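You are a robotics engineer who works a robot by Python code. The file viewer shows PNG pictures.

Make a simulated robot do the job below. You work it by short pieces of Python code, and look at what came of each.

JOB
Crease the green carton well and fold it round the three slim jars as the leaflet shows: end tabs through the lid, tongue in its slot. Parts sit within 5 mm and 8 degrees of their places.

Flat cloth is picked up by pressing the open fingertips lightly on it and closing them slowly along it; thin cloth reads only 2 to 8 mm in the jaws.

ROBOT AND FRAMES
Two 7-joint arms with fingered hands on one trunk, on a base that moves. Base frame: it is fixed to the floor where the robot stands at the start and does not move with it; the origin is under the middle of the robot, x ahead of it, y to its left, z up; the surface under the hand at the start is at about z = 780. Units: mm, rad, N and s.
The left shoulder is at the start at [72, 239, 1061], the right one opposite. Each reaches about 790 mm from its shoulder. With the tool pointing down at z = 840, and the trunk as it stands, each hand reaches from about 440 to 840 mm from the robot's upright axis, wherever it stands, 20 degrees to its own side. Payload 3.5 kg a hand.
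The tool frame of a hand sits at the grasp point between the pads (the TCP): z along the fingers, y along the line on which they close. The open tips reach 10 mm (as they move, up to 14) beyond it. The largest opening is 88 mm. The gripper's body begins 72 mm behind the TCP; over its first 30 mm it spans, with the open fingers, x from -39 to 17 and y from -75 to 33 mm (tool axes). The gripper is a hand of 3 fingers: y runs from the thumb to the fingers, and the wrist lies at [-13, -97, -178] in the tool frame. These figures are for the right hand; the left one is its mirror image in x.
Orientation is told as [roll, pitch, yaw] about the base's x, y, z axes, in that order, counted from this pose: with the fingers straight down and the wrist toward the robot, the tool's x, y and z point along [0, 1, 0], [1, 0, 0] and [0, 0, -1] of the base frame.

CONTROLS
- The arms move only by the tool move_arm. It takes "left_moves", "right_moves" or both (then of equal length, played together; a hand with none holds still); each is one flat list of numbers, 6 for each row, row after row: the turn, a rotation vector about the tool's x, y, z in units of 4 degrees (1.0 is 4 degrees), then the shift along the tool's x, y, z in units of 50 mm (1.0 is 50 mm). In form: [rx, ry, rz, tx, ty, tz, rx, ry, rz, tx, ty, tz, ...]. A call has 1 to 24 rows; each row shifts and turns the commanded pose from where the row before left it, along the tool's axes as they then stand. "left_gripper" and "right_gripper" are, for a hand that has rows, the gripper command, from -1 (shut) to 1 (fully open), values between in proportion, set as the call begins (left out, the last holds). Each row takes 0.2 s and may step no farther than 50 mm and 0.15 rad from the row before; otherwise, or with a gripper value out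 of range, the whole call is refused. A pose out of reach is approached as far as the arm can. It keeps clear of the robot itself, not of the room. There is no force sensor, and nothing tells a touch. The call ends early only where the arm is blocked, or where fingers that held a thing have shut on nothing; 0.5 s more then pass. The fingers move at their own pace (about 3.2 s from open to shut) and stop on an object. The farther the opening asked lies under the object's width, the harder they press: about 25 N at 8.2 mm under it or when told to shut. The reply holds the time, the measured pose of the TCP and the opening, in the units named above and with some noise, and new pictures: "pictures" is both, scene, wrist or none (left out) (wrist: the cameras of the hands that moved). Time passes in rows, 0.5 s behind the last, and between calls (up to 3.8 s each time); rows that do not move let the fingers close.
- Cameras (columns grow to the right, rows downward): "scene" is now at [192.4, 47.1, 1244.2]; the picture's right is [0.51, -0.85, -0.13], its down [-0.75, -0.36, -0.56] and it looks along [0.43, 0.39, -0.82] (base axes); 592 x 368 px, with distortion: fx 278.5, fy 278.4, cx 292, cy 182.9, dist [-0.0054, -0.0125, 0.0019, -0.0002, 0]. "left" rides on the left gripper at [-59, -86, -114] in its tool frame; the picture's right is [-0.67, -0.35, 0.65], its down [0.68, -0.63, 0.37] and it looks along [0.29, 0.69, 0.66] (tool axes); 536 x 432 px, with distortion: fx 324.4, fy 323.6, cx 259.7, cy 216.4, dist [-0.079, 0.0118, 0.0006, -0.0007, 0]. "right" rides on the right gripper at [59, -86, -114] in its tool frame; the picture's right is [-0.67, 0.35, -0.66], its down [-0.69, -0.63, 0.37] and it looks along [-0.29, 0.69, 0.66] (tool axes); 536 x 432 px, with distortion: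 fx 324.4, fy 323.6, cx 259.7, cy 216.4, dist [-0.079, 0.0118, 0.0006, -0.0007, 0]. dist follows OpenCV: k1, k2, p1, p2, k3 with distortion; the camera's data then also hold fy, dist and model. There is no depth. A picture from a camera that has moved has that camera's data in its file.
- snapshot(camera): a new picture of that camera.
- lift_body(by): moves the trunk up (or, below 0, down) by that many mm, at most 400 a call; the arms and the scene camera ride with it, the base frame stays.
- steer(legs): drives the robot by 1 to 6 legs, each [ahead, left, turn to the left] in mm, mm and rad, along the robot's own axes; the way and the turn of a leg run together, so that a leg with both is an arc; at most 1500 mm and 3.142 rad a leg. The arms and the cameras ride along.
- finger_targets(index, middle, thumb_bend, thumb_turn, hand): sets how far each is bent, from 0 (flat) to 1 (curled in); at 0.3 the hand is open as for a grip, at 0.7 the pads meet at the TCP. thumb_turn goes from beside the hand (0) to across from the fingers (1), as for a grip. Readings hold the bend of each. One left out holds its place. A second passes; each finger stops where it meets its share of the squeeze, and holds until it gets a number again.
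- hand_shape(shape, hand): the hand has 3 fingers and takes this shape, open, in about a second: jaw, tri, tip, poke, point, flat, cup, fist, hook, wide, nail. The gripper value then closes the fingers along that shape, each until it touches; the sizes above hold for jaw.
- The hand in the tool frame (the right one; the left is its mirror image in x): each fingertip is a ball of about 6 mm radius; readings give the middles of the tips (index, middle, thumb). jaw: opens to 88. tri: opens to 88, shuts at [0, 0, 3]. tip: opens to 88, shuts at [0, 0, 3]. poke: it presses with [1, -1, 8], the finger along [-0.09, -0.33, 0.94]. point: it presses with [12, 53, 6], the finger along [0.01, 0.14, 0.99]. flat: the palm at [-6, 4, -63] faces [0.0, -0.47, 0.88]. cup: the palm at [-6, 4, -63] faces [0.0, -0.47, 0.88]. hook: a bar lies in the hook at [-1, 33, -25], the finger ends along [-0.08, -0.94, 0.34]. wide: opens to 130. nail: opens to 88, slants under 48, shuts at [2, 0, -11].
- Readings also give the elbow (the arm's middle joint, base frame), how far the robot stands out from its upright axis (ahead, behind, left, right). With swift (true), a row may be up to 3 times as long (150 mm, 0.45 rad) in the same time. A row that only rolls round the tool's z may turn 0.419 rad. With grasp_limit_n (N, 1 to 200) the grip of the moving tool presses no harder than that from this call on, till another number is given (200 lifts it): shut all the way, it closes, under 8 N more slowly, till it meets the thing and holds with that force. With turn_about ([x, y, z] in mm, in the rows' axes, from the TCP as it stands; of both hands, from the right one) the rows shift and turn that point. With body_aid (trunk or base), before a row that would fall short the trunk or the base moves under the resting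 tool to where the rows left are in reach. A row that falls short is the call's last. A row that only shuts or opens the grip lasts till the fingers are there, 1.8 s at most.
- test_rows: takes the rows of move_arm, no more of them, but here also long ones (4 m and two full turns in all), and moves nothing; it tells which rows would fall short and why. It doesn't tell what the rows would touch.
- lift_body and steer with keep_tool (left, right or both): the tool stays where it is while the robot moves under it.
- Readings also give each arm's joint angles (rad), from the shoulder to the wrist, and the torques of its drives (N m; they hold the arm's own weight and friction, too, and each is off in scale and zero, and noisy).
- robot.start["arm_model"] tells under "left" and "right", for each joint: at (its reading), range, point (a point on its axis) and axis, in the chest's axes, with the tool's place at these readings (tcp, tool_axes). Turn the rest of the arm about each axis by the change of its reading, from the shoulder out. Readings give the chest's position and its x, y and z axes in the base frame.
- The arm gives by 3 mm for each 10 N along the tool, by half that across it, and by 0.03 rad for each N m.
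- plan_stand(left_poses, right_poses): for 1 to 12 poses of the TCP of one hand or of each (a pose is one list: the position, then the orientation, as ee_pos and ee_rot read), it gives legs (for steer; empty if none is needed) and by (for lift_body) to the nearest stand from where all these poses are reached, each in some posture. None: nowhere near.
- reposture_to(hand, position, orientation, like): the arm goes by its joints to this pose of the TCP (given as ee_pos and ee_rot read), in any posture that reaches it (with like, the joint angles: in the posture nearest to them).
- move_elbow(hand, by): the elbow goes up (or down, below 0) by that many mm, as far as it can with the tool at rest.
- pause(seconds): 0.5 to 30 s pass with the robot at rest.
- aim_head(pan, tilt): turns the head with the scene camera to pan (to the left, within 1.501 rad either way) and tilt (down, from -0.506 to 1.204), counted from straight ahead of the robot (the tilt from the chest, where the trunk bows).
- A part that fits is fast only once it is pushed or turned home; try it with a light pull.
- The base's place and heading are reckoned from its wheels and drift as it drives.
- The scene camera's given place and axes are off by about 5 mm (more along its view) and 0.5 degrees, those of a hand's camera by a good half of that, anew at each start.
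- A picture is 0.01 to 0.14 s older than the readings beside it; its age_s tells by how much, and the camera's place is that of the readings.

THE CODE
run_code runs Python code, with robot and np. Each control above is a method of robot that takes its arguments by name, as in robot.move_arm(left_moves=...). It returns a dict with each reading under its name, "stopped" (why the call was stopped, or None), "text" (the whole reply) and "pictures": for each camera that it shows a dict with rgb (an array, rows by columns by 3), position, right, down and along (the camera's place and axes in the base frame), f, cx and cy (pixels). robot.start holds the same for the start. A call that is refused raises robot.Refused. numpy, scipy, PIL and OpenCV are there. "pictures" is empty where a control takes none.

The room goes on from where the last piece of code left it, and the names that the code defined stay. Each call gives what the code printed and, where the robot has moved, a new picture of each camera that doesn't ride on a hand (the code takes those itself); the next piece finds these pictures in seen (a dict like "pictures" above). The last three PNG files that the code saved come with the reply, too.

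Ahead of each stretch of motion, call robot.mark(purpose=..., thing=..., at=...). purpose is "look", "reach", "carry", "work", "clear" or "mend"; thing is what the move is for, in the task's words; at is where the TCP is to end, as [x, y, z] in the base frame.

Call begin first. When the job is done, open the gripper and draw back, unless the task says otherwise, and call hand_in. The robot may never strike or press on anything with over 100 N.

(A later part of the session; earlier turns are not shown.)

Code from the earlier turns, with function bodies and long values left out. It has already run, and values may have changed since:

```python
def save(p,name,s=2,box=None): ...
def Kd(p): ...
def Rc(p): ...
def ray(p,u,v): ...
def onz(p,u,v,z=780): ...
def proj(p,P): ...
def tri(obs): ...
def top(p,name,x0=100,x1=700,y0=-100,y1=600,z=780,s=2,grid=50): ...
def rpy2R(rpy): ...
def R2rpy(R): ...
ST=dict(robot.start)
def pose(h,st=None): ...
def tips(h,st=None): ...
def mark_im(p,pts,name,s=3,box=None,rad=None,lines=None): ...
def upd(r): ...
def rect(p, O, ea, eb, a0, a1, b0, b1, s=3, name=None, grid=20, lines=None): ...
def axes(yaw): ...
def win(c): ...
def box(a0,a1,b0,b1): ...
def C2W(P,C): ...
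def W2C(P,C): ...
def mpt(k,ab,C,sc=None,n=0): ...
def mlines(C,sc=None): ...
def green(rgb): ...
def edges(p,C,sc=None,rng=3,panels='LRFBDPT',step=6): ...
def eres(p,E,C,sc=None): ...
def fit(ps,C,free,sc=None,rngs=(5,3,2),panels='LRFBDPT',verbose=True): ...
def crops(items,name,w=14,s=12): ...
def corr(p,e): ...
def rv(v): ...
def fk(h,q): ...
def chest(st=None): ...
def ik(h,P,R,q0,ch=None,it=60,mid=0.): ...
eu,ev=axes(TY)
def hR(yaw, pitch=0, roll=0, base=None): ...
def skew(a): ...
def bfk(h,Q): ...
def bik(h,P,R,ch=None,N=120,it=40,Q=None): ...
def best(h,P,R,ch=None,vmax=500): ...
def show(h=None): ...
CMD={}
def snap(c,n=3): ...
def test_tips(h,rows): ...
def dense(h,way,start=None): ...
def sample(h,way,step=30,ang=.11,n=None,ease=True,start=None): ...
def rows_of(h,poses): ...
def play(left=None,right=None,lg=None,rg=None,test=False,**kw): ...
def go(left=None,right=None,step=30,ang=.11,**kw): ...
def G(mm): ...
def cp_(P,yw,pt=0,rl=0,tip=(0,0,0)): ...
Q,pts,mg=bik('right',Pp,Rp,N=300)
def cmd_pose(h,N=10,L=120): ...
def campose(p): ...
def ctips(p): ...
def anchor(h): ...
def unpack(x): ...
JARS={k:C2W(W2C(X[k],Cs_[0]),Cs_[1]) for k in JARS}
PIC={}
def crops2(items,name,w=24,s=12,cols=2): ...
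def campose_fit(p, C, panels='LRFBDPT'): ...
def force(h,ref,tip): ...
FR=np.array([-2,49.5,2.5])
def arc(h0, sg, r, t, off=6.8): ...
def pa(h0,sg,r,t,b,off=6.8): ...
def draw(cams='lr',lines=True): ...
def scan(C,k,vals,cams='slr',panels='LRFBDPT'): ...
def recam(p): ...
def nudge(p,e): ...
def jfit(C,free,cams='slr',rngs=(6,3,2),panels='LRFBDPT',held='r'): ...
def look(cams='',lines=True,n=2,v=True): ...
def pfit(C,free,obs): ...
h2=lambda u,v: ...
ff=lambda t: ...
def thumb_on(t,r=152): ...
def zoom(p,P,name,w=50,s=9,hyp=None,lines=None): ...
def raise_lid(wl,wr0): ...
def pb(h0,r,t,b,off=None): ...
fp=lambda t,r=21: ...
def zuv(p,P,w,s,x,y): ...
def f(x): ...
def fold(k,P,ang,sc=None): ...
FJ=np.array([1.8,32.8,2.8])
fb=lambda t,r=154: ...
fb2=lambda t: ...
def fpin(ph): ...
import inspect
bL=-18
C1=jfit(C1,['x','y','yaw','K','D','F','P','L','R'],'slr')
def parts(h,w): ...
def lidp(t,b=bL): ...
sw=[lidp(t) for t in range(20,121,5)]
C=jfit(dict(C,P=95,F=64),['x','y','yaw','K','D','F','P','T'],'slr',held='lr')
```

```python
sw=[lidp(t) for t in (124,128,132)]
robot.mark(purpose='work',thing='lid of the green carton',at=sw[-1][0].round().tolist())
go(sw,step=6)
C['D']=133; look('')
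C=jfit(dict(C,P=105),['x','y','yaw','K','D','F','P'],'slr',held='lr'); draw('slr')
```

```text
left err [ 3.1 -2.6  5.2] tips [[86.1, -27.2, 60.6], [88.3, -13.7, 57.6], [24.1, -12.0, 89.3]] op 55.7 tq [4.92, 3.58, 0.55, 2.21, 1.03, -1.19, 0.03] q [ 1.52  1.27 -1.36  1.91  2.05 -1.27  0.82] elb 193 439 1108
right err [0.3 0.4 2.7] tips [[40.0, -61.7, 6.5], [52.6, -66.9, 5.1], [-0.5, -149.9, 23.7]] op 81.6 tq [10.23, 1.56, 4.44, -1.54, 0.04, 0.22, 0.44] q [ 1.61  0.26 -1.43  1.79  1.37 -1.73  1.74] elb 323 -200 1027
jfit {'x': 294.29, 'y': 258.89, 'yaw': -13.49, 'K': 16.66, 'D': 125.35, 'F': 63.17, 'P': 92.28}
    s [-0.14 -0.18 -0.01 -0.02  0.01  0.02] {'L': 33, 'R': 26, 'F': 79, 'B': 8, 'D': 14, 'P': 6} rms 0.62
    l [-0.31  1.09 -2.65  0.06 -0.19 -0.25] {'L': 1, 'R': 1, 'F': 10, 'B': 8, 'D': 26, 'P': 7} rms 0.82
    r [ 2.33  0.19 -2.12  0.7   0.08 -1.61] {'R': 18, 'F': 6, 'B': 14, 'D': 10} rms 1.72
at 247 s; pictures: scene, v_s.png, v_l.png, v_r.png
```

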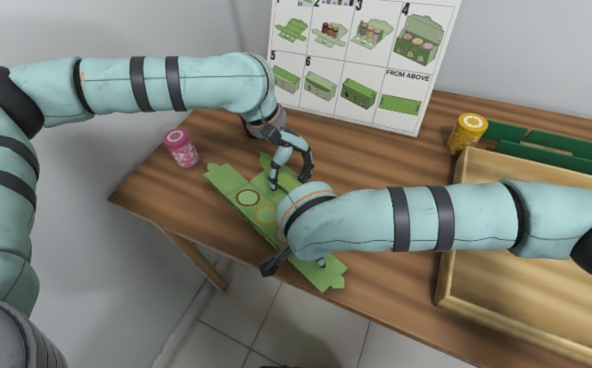

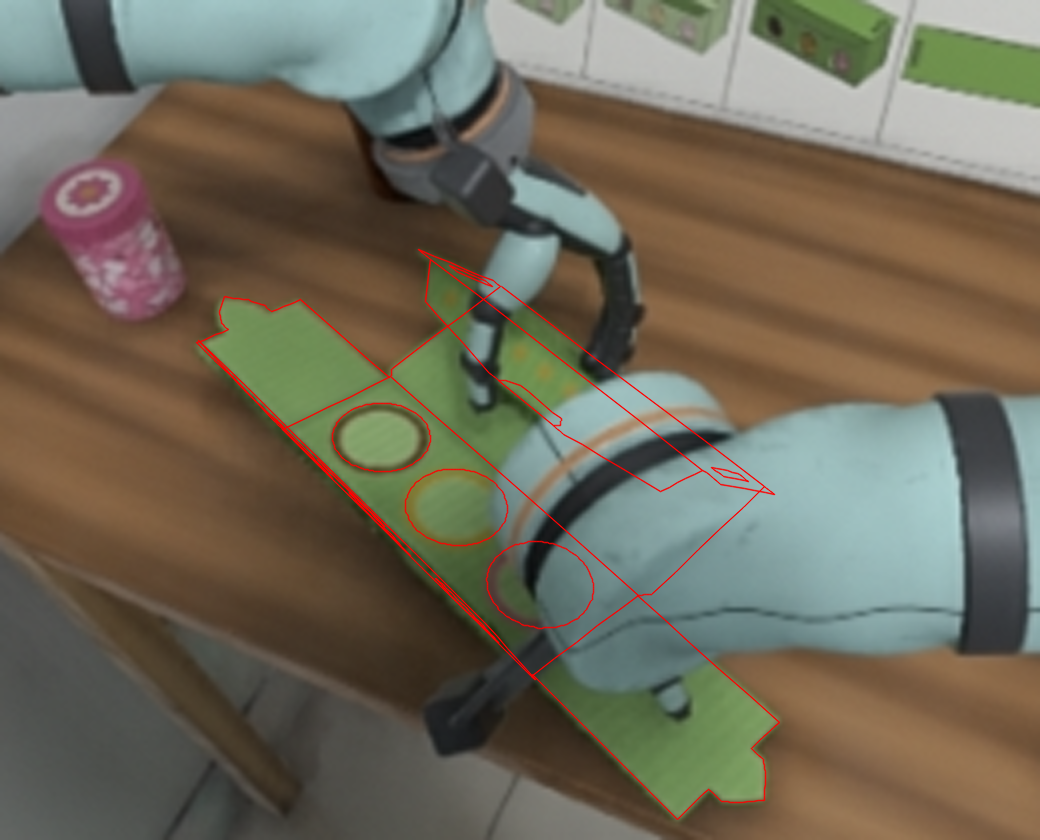

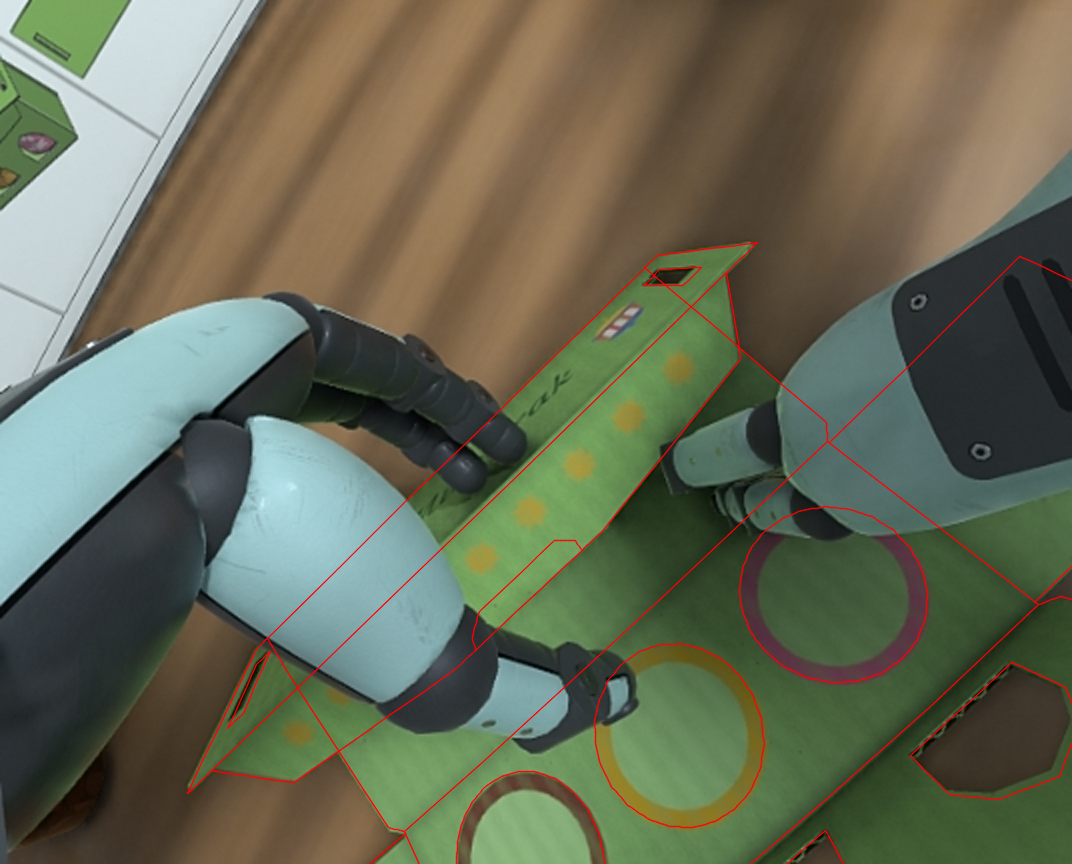

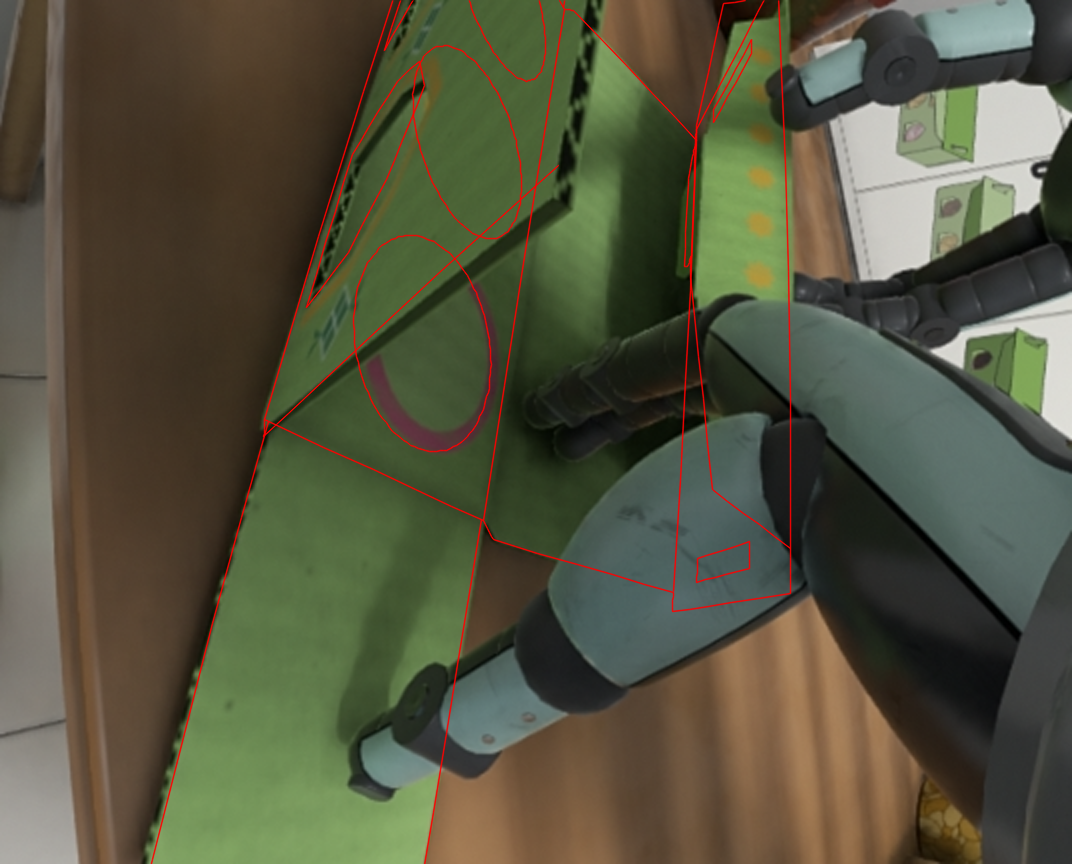

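```python
def lidr(t,r,b,yw,rl): return cp_(pb(119.7,r,t,b),yw,-26,rl,tip=FJ)
sw=[lidp(t) for t in (125,118,110,100,90)]+[lidr(80,67,bL,-2,-7),lidr(70,69,bL+2,2,-5),lidr(62,76,bL+8,6,-3),cp_((162,10,92),14,-26,0,tip=FJ)]
robot.mark(purpose='clear',thing='lid of the green carton',at=sw[-1][0].round().tolist())
go(sw,step=12)
look('')
C=scan(dict(C,P=93),'D',np.arange(50,85,1.),'slr','DP')
C=jfit(C,['x','y','yaw','K','D','F','P'],'slr',held='r'); draw('slr')
```

```text
left err [-2.2 -3.2 -0.9] tips [[161.3, -0.3, 90.5], [158.3, 14.4, 91.2], [101.0, -9.1, 121.6]] op 53.8 tq [13.15, 4.43, 5.88, -1.11, 0.01, -0.01, 0.03] q [ 1.76  1.05 -1.48  1.66  2.02 -1.5   1.23] elb 245 382 1136
right err [-0.1  1.6  1.3] tips [[40.0, -60.0, 5.1], [52.5, -65.3, 3.5], [-1.1, -147.9, 22.4]] op 81.6 tq [9.86, 0.5, 4.06, 0.26, 0.16, 0.38, 0.17] q [ 1.61  0.26 -1.42  1.79  1.38 -1.73  1.74] elb 323 -203 1028
scan D 70.0 60 35
jfit {'x': 294.85, 'y': 260.17, 'yaw': -13.49, 'K': 16.21, 'D': 65.88, 'F': 63.77, 'P': 98.06}
    s [ 0.01  0.1  -0.04  0.    0.    0.01] {'L': 33, 'R': 26, 'F': 77, 'B': 12, 'D': 18, 'P': 2} rms 0.62
    l [-2.15  0.48 -2.66  0.03  0.05 -0.24] {'B': 18, 'D': 20, 'P': 1} rms 0.50
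    r [ 1.68 -1.82 -0.66  0.34 -0.1   0.04] {'R': 18, 'F': 1, 'B': 15, 'D': 24, 'P': 8} rms 0.42
at 251 s; pictures: scene, v_s.png, v_l.png, v_r.png
```

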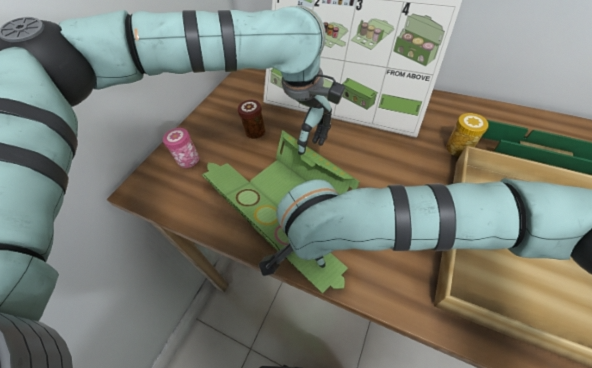

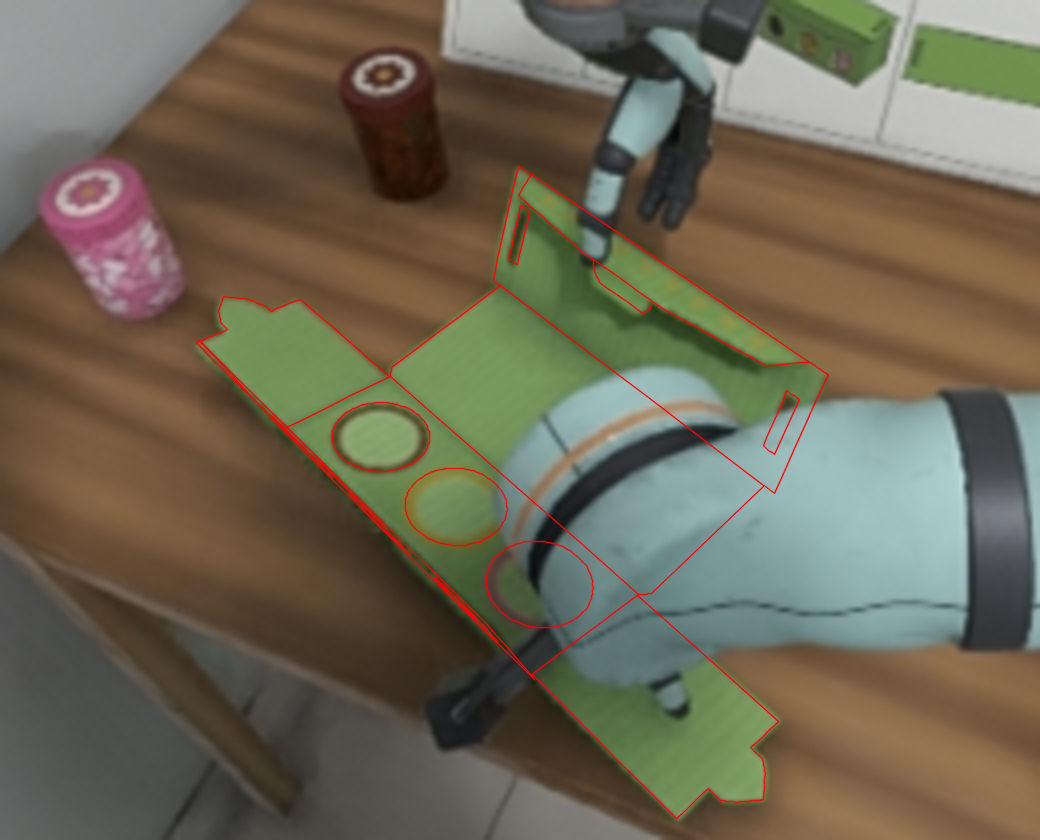

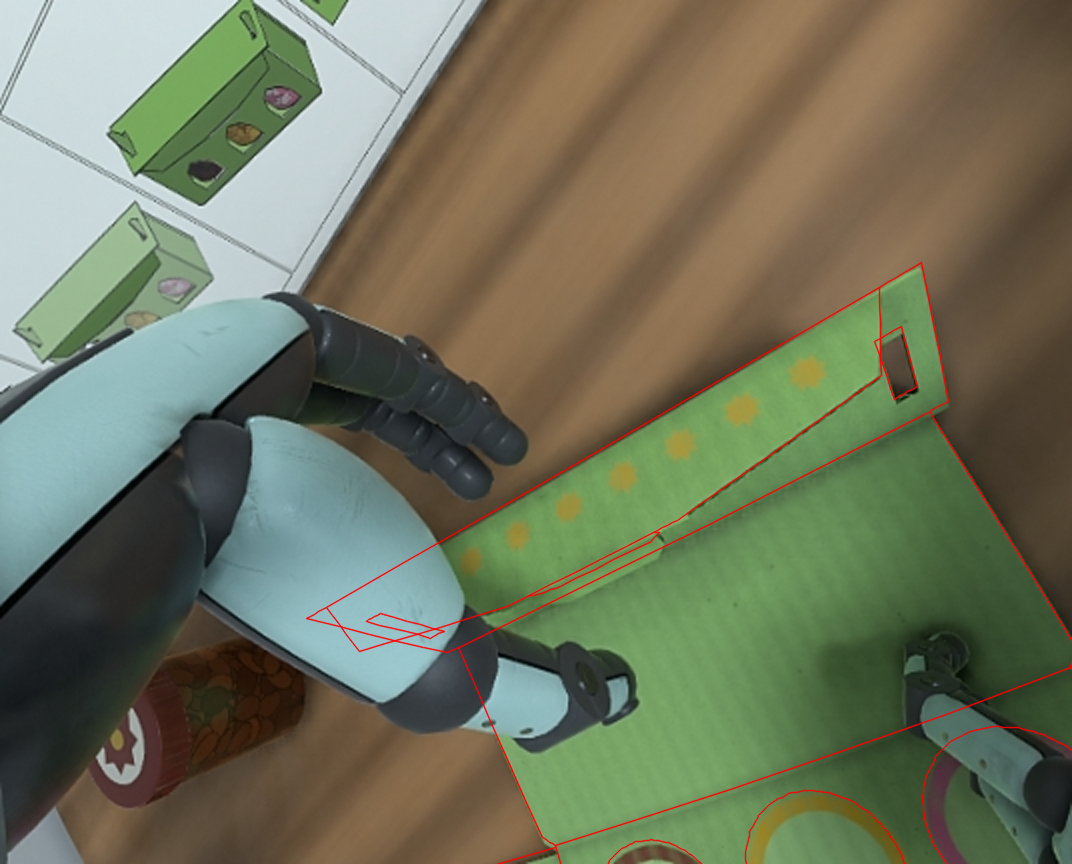

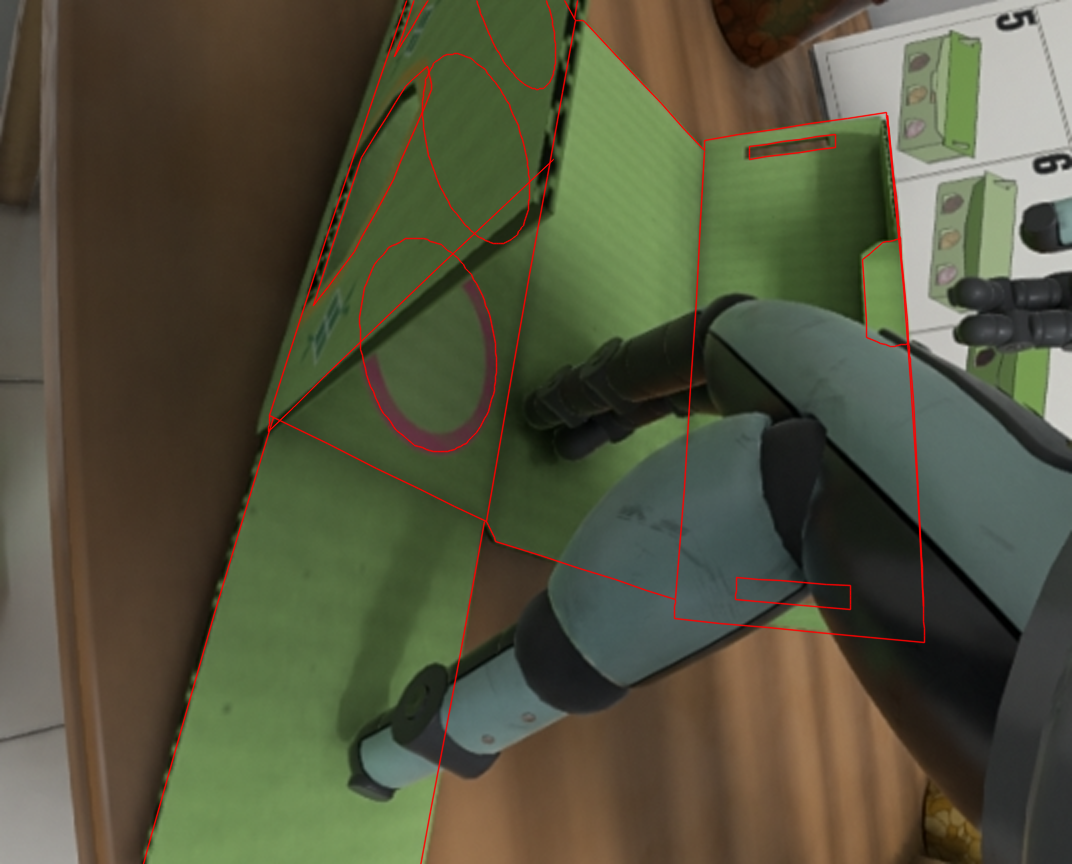

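```python
def Cat(u,v,yw,C0=None):
    p=u*eu+v*ev; return dict(C0 or C,x=float(p[0]),y=float(p[1]),yaw=float(np.radians(yw)))
def cq(Cx,P,yw,pt=0,rl=0,tip=(0,0,0)):
    R=hR(yw,pt,rl,base=Cx['yaw']); return (C2W(P,Cx)-R@np.array(tip,float),R)
T30=np.array([0,-21.,3.])
def keyposes(Cx):
    return [('L under','left',cq(Cx,(-33,190,7),80,-26,0,FJ)),('L 90','left',cq(Cx,(-20,104,75),75,-20,0,FJ)),('L 160','left',cq(Cx,(-15,30,33),65,-20,0,FJ)),
     ('R hold','right',cq(Cx,(45,-64,2.5),64,-11,-8,FR)),('R hold3','right',cq(Cx,(45,-64,2.5),64,0,-8,FR)),
     ('L pinch','left',cq(Cx,(-70,60,66),0,20,0,(0,0,3))),('L pinchK','left',cq(Cx,(-48,60,92),0,4,0,(0,0,3))),
     ('R under','right',cq(Cx,(-27,-190,7),85,30,0,T30)),('R 90','right',cq(Cx,(-20,-104,75),85,20,0,T30)),('R 160','right',cq(Cx,(-10,-27,35),85,10,0,T30))]
print(np.array([C['x'],C['y'],0])@eu,np.array([C['x'],C['y'],0])@ev)
for u,v,yw in [(380,180,-13),(400,160,-13),(410,130,-13),(400,160,-22)]:
    Cx=Cat(u,v,yw); print('---',u,v,yw,{k:W2C(np.r_[j[:2],780],Cx)[:2].round() for k,j in JARS.items()})
    for n,h,w in keyposes(Cx): print(n,best(h,*w))
```

```text
329.3222822944602 214.87614140378847
--- 380 180 -13 {'brown': array([ 87., 229.]), 'pink': array([-87., 278.]), 'yellow': array([ 361., -174.])}
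L under mg 0.77 [ 0.81  1.16 -0.53  1.74  1.77 -2.05  2.23] elbow u 130 v 465 z 988 | worst v 475
L 90 mg 0.46 [ 1.53  1.37 -1.33  2.05  1.89 -1.79  2.5 ] elbow u 171 v 457 z 1123 | worst v 461
L 160 mg 0.36 [ 1.37  1.18 -1.24  2.15  1.78 -1.89  2.61] elbow u 201 v 435 z 1071 | worst v 435
R hold mg 0.77 [ 1.9   0.39 -1.74  1.75  1.41 -1.22  1.6 ] elbow u 332 v -213 z 1116 | worst v -37
R hold3 mg 0.64 [ 1.02  0.25 -0.97  1.87  0.92 -1.88  1.26] elbow u 253 v -257 z 877 | worst v -79
L pinch mg 0.11 [-0.01  1.04  0.08  2.41  1.09 -1.02  0.59] elbow u -43 v 471 z 923 | worst v 513
L pinchK mg 0.28 [-0.8   2.19  0.73  2.23  1.06 -0.5   1.21] elbow u 78 v 464 z 1203 | worst v 506
R under mg 0.23 [ 1.74  0.73 -2.11  2.28 -0.23 -1.07  2.38] elbow u 328 v -330 z 1091 | worst v -147
R 90 mg 0.43 [ 1.01  0.39 -0.89  2.08  0.91 -1.35  0.85] elbow u 258 v -297 z 886 | worst v -106
R 160 mg 0.75 [ 1.65  0.35 -1.49  1.62  1.01 -0.86  1.15] elbow u 330 v -222 z 1045 | worst v -52
--- 400 160 -13 {'brown': array([ 61., 241.]), 'pink': array([-113.,  290.]), 'yellow': array([ 335., -162.])}
L under mg 0.81 [ 1.39  1.33 -1.36  1.7   1.83 -1.54  2.15] elbow u 171 v 459 z 1092 | worst v 462
L 90 mg 0.52 [ 1.74  1.29 -1.57  1.98  1.9  -1.67  2.48] elbow u 196 v 433 z 1148 | worst v 443
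L 160 mg 0.44 [ 1.66  1.12 -1.56  2.07  1.76 -1.66  2.57] elbow u 229 v 407 z 1118 | worst v 416
R hold mg 0.77 [ 1.31  0.37 -1.12  1.74  1.29 -1.83  1.37] elbow u 305 v -261 z 955 | worst v -63
R hold3 mg 0.64 [ 1.02  0.32 -0.94  1.87  0.94 -1.82  1.19] elbow u 257 v -276 z 882 | worst v -94
L pinch mg 0.20 [-0.93  2.25  0.58  2.31 -0.17 -0.63  2.35] elbow u 92 v 461 z 1192 | worst v 510
L pinchK mg 0.26 [-0.89  2.29  0.83  2.17  1.06 -0.52  1.28] elbow u 105 v 449 z 1205 | worst v 498
R under mg 0.26 [ 1.89  0.71 -2.29  2.25 -0.36 -1.1   2.63] elbow u 329 v -315 z 1130 | worst v -148
R 90 mg 0.45 [ 0.94  0.4  -0.79  2.07  0.98 -1.35  0.72] elbow u 247 v -308 z 875 | worst v -126
R 160 mg 0.82 [ 1.64  0.42 -1.49  1.63  1.04 -0.81  1.06] elbow u 332 v -242 z 1047 | worst v -81
--- 410 130 -13 {'brown': array([ 41., 265.]), 'pink': array([-133.,  314.]), 'yellow': array([ 315., -138.])}
L under mg 0.79 [ 1.5   1.26 -1.49  1.69  1.85 -1.51  2.22] elbow u 193 v 442 z 1101 | worst v 449
L 90 mg 0.38 [ 1.5   1.16 -1.23  1.93  1.94 -1.96  2.62] elbow u 215 v 423 z 1095 | worst v 423
L 160 mg 0.39 [ 1.71  1.02 -1.59  2.    1.79 -1.66  2.61] elbow u 249 v 380 z 1120 | worst v 392
R hold mg 0.72 [ 1.1   0.34 -0.88  1.8   1.23 -2.01  1.24] elbow u 274 v -274 z 904 | worst v -92
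R hold3 mg 0.59 [ 0.99  0.4  -0.91  1.92  0.96 -1.78  1.14] elbow u 254 v -304 z 882 | worst v -123
L pinch mg 0.18 [-0.92  2.39  0.6   2.31 -0.09 -0.74  2.45] elbow u 127 v 436 z 1202 | worst v 503
L pinchK mg 0.24 [ 0.74  1.2  -0.46  2.27  1.35 -1.43  1.06] elbow u 113 v 474 z 991 | worst v 486
R under mg 0.25 [ 0.6   0.84 -0.85  2.26  0.69 -0.69  0.52] elbow u 162 v -452 z 881 | worst v -150
R 90 mg 0.41 [ 0.95  0.53 -0.79  2.11  1.03 -1.27  0.7 ] elbow u 250 v -344 z 889 | worst v -128
R 160 mg 0.83 [ 1.51  0.49 -1.35  1.69  1.08 -0.89  0.92] elbow u 327 v -276 z 1017 | worst v -106
--- 400 160 -22 {'brown': array([ 22., 247.]), 'pink': array([-157.,  269.]), 'yellow': array([ 356., -108.])}
L under mg 0.94 [ 1.13  1.16 -0.92  1.58  1.77 -1.8   2.  ] elbow u 178 v 447 z 1029 | worst v 449
L 90 mg 0.59 [ 1.28  1.17 -0.96  1.92  1.89 -2.04  2.39] elbow u 194 v 440 z 1059 | worst v 441
L 160 mg 0.45 [ 1.19  1.03 -0.97  2.06  1.77 -2.09  2.45] elbow u 207 v 419 z 1016 | worst v 422
R hold mg 0.74 [ 1.37  0.35 -1.2   1.77  1.34 -1.92  1.66] elbow u 311 v -250 z 969 | worst v -41
R hold3 mg 0.62 [ 1.04  0.28 -1.01  1.89  0.95 -1.99  1.48] elbow u 259 v -262 z 883 | worst v -64
L pinch mg 0.25 [ 0.17  1.01  0.01  2.26  1.3  -1.02  0.34] elbow u -2 v 466 z 913 | worst v 510
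L pinchK mg 0.34 [ 0.53  0.86 -0.02  2.17  1.57 -1.77  0.65] elbow u 93 v 430 z 895 | worst v 497
R under mg 0.18 [ 1.82  0.6  -2.19  2.33 -0.01 -1.42  2.58] elbow u 335 v -290 z 1101 | worst v -142
R 90 mg 0.40 [ 0.98  0.37 -0.89  2.12  0.81 -1.48  1.03] elbow u 252 v -295 z 878 | worst v -109
R 160 mg 0.79 [ 1.64  0.38 -1.48  1.66  0.95 -0.98  1.34] elbow u 331 v -233 z 1043 | worst v -49
at 251 s; pictures: none, as the robot has not moved
```

```python
Cn=Cat(398,162,np.degrees(C['yaw']))
d=np.array([Cn['x']-C['x'],Cn['y']-C['y'],0])
P0,R0=CMD['right']
wr=[(P0+d*.1+[0,0,.7],R0),(P0+d+[0,0,.7],R0)]
wl=[cq(Cn,(60,70,118),30,-24,0,FJ),cq(Cn,(5,150,110),60,-24,0,FJ),cq(Cn,(-28,190,72),77,-26,0,FJ),cq(Cn,(-33,197,42),80,-26,0,FJ)]
if go(wl,wr,n=16,test=True):
    robot.mark(purpose='carry',thing='green carton',at=wr[-1][0].round().tolist())
    go(wl,wr,n=16)
    C=Cn; look('slr')
```

```text
16 rows: ['every row is in reach']
left err [ 1.6 -0.3 -0.7] tips [[-24.5, 195.0, 40.4], [-39.1, 198.3, 41.2], [-40.8, 136.6, 72.0]] op 53.8 tq [11.17, 4.12, 5.51, -1.26, -0.09, -0.12, 0.03] q [ 1.69  1.39 -1.68  1.72  1.94 -1.44  2.07] elb 170 455 1143
right err [-1.5  1.4  3.7] tips [[38.0, -61.5, 7.9], [50.0, -67.4, 8.1], [-2.3, -149.7, 25.7]] op 81.0 tq [11.17, 3.21, 4.14, -1.31, -0.17, -0.68, 0.16] q [ 1.54  0.46 -1.37  1.78  1.35 -1.59  1.48] elb 327 -265 1026
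at 257 s; pictures: scene, v_s.png, v_l.png, v_r.png
```

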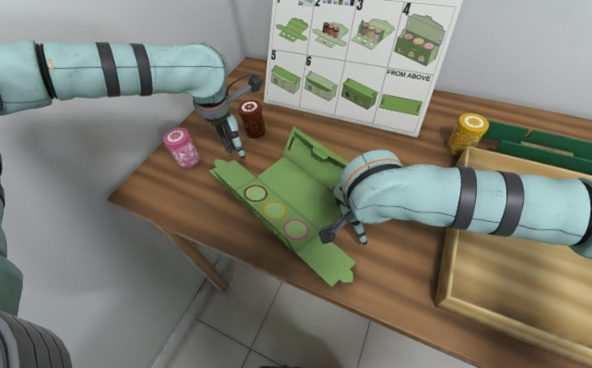

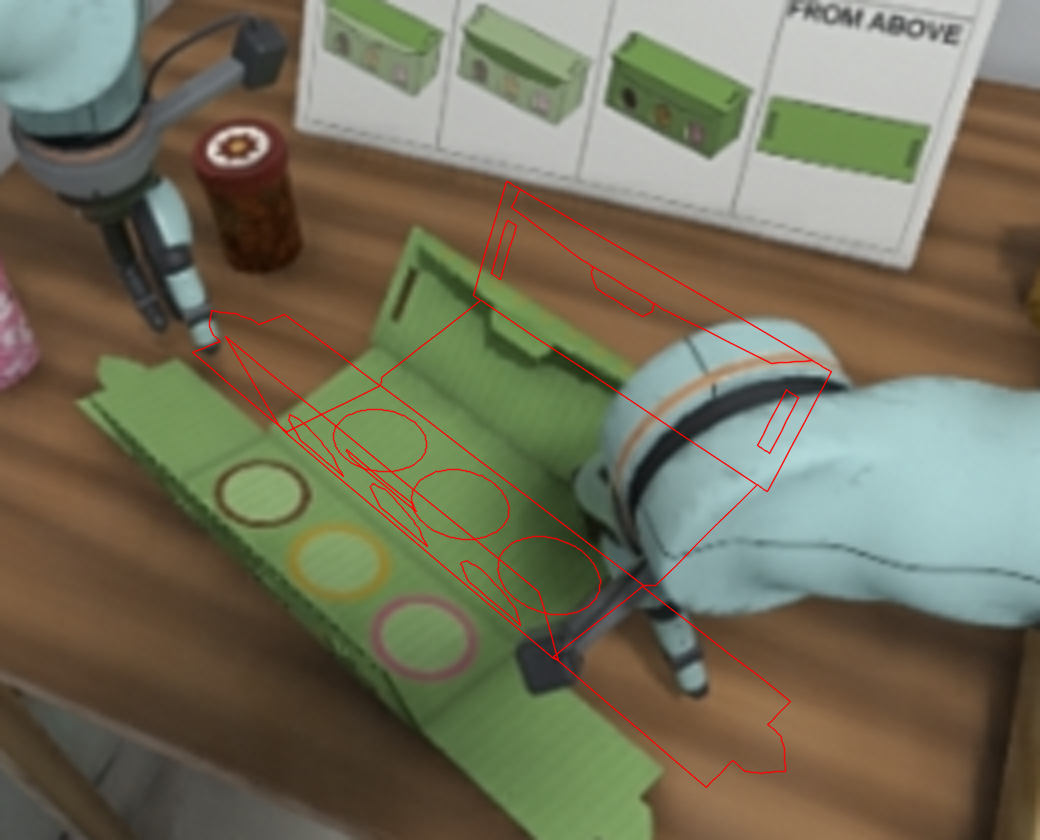

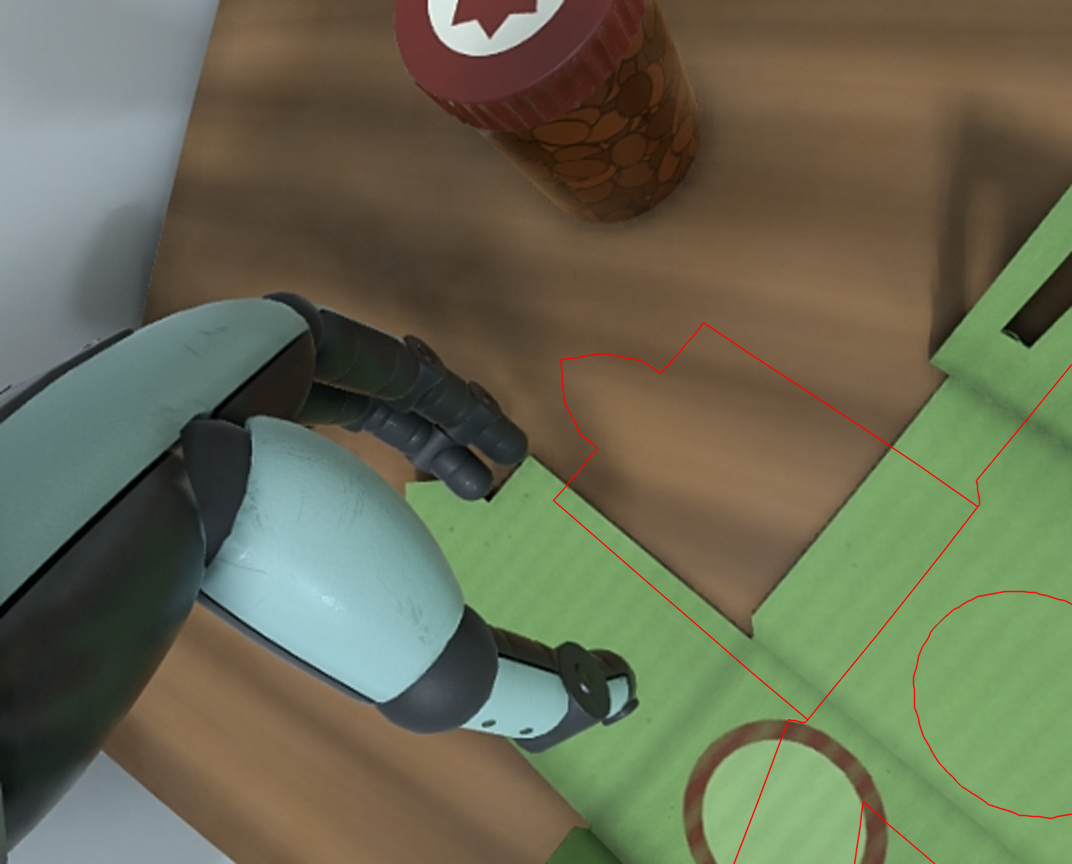

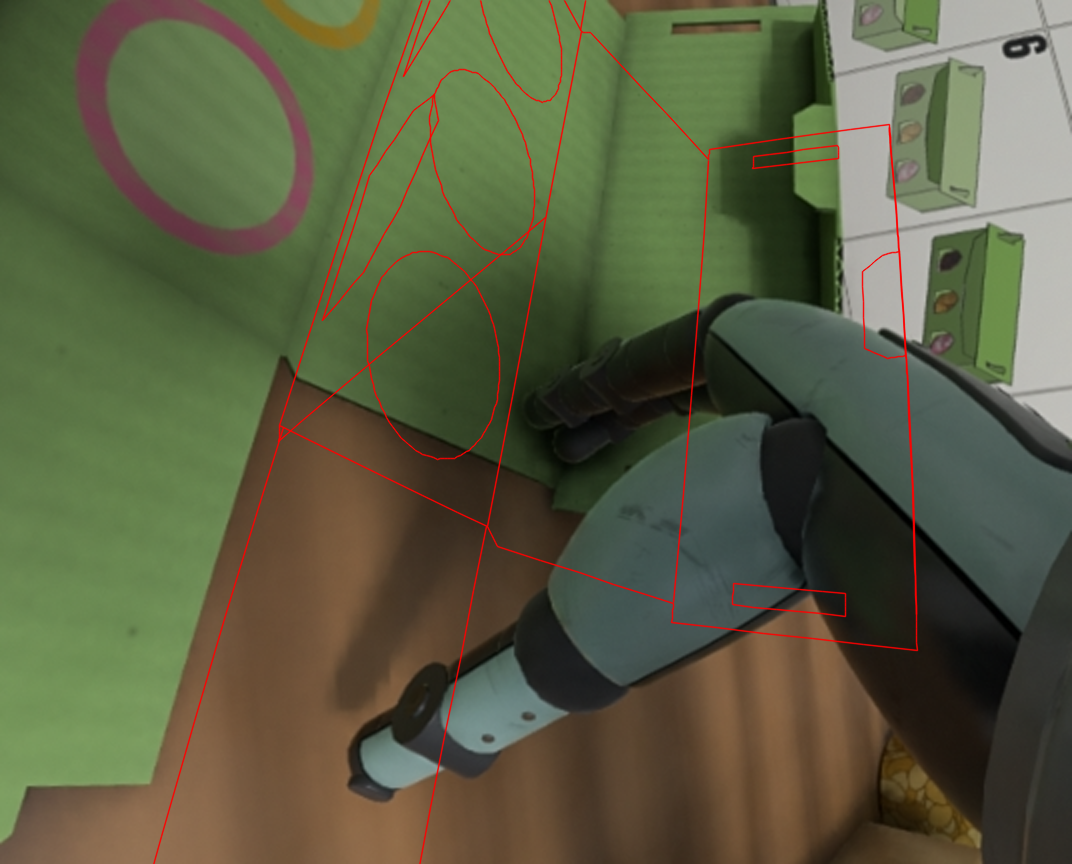

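```python
def search(C0,cams='s',da=np.arange(-6,30,3),db=np.arange(-15,16,3),dy=np.arange(-6,9,1.5),panels='LRFBD'):
    ea,eb=axes(C0['yaw']); bestv=(-1,None)
    for y in dy:
        for a in da:
            for b in db:
                cc=dict(C0,x=C0['x']+a*ea[0]+b*eb[0],y=C0['y']+a*ea[1]+b*eb[1],yaw=C0['yaw']+np.radians(y))
                s=sum(len(edges(PIC[c],cc,None,2,panels)) for c in cams)
                if s>bestv[0]: bestv=(s,cc,(a,b,y))
    print(bestv[0],bestv[2]); return bestv[1]
# rings in the scene picture give the first guess
pts=[onz(PIC['s'],uv,790) for uv in [(256,193.3),(296.3,229.4)]]
pts=np.array(pts).reshape(2,3); print(pts)
m=pts.mean(0); dd=pts[0]-pts[1]
C1=dict(C,x=m[0]-1.2,y=m[1],yaw=float(np.arctan2(-dd[0],dd[1])))
C1=jfit(C1,['x','y','yaw','K','D','F','P'],'slr',held='r')
C=C1; draw('slr')
for c in 'lr': print(W2C(ctips(PIC[c]),C).round(1))
print({k:W2C(np.r_[j[:2],780],C)[:2].round() for k,j in JARS.items()},np.array([C['x'],C['y'],0])@eu,np.array([C['x'],C['y'],0])@ev)
```

```text
Traceback (most recent call last):
  File "code76", line 11, in <module>
    pts=[onz(PIC['s'],uv,790) for uv in [(256,193.3),(296.3,229.4)]]
         ~~~^^^^^^^^^^^^^^^^^
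  File "code2", line 10, in onz
    o,r=ray(p,u,v); return o+r*(z-o[2])/r[2]
        ~~~^^^^^^^
  File "code2", line 7, in ray
    x=cv2.undistortPoints(np.array([[[u,v]]],float),K,d)[0,0]
                          ~~~~~~~~^^^^^^^^^^^^^^^^^
ValueError: setting an array element with a sequence. The requested array has an inhomogeneous shape after 3 dimensions. The detected shape was (1, 1, 2) + inhomogeneous part.
at 257 s; pictures: none, as the robot has not moved
```

```python
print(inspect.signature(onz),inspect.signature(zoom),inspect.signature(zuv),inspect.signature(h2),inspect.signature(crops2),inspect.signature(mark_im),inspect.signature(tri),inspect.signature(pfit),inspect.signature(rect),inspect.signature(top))
pts=np.array([onz(PIC['s'],u,v,790) for u,v in [(256,193.3),(296.3,229.4)]]); print(pts)
m=pts.mean(0); dd=pts[0]-pts[1]
C1=dict(C,x=m[0]-1.2,y=m[1],yaw=float(np.arctan2(-dd[0],dd[1])))
C1=jfit(C1,['x','y','yaw','K','D','F','P'],'slr',held='r')
C=C1; draw('slr')
for c in 'lr': print(W2C(ctips(PIC[c]),C).round(1))
print({k:W2C(np.r_[j[:2],780],C)[:2].round() for k,j in JARS.items()},np.array([C['x'],C['y'],0])@eu,np.array([C['x'],C['y'],0])@ev)
```

```text
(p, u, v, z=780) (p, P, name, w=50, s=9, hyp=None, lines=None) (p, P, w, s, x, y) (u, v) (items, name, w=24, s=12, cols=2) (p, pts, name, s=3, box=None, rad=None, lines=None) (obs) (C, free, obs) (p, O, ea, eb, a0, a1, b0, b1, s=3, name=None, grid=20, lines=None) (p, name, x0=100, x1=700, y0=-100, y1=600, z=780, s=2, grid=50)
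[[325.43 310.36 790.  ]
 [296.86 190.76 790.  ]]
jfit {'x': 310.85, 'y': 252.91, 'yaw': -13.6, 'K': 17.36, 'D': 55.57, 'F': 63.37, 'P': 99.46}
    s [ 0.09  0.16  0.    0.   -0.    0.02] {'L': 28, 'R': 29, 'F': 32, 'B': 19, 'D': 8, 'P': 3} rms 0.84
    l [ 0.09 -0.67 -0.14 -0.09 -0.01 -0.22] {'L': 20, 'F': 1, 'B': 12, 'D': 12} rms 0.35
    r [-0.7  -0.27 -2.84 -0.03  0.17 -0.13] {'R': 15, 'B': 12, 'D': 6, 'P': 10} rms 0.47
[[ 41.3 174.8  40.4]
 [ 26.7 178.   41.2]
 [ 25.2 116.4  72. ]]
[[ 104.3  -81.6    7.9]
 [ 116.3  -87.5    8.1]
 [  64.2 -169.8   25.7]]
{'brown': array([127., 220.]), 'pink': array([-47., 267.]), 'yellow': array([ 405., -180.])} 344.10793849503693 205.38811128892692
at 257 s; pictures: v_s.png, v_l.png, v_r.png
```

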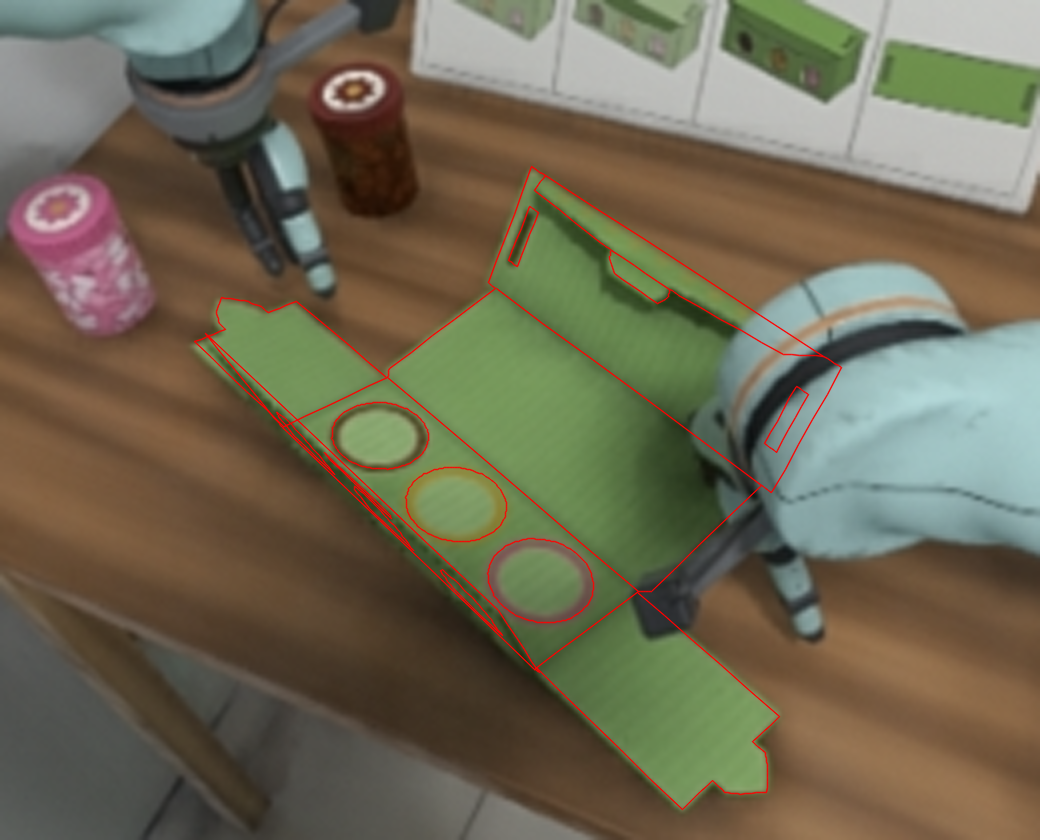

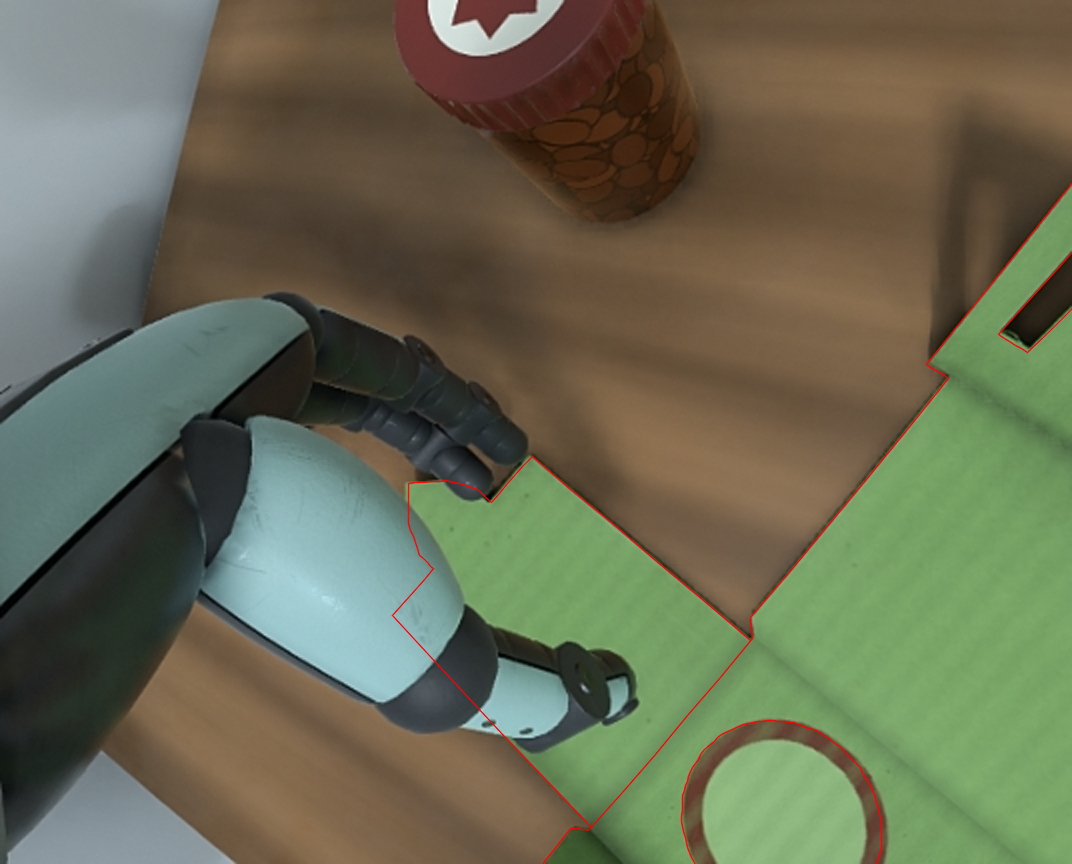

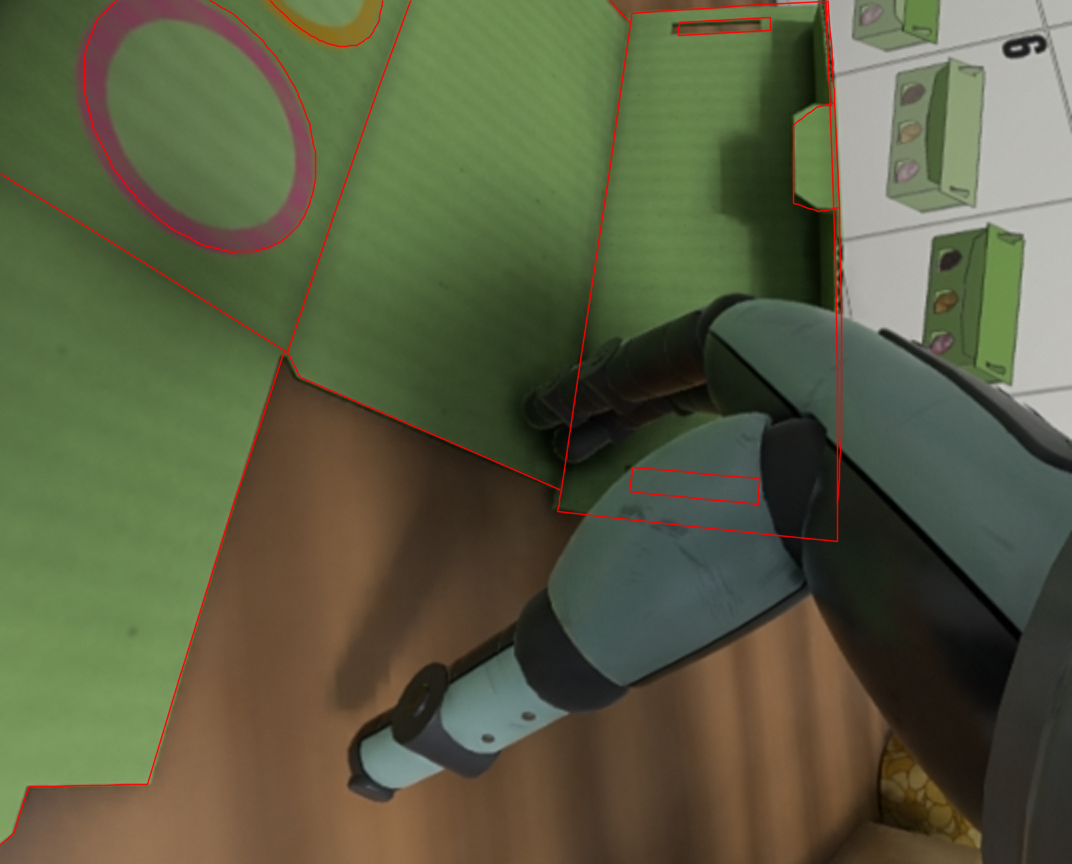

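```python
wr=[cp_((106,-83,11),64,-11,-8,tip=FR),cp_((85,-74,15),64,-11,-8,tip=FR),cp_((53,-61,13),62,-11,-8,tip=FR),cp_((50,-60,9),62,-11,-8,tip=FR)]
wl=[cp_((0,186,44),78,-20,0,FJ),cp_((-32,192,34),76,-16,0,FJ)]
Rr=sample('right',wr,14)+sample('right',[cp_((50,-60,2.8),62,-11,-8,tip=FR)],4,start=wr[-1])
L=sample('left',wl,n=len(Rr))
if play(L,Rr,test=True):
    robot.mark(purpose='mend',thing='hold on the green carton',at=Rr[-1][0].round().tolist())
    play(L,Rr)
    look('')
    C=scan(C,'D',np.arange(50,75,1.),'slr','DP')
    C=jfit(C,['x','y','yaw','K','D','F','P'],'slr',held='r'); draw('slr')
```

```text
10 rows: ['every row is in reach']
left err [ 1.9 -0.5 -1.5] tips [[-23.3, 189.6, 31.8], [-37.8, 193.7, 32.6], [-44.6, 127.9, 52.0]] op 53.8 tq [8.42, 4.36, 5.35, -0.56, -0.17, -0.12, 0.09] q [ 1.63  1.59 -1.71  2.03  1.61 -1.38  2.19] elb 114 483 1152
right err [0.  0.1 3.1] tips [[44.7, -57.2, 6.9], [56.4, -63.7, 7.1], [0.1, -143.3, 24.7]] op 81.4 tq [9.59, 1.95, 4.0, 0.45, 0.29, -0.04, 0.2] q [ 1.61  0.28 -1.42  1.75  1.39 -1.71  1.72] elb 324 -206 1029
scan D 57.0 39 24
jfit {'x': 312.5, 'y': 252.9, 'yaw': -12.85, 'K': 15.62, 'D': 55.04, 'F': 65.45, 'P': 97.42}
    s [-0.07  0.04 -0.01  0.01  0.01  0.01] {'L': 29, 'R': 28, 'F': 29, 'B': 12, 'D': 15, 'P': 2} rms 0.52
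    l [ 0.07 -0.11 -2.51 -0.09  0.   -0.13] {'L': 34, 'F': 9, 'B': 4} rms 0.17
    r [ 0.33 -0.09 -1.78  0.32  0.02  0.  ] {'R': 17, 'F': 4, 'B': 15, 'D': 26, 'P': 8} rms 0.60
at 262 s; pictures: scene, v_s.png, v_l.png, v_r.png
```

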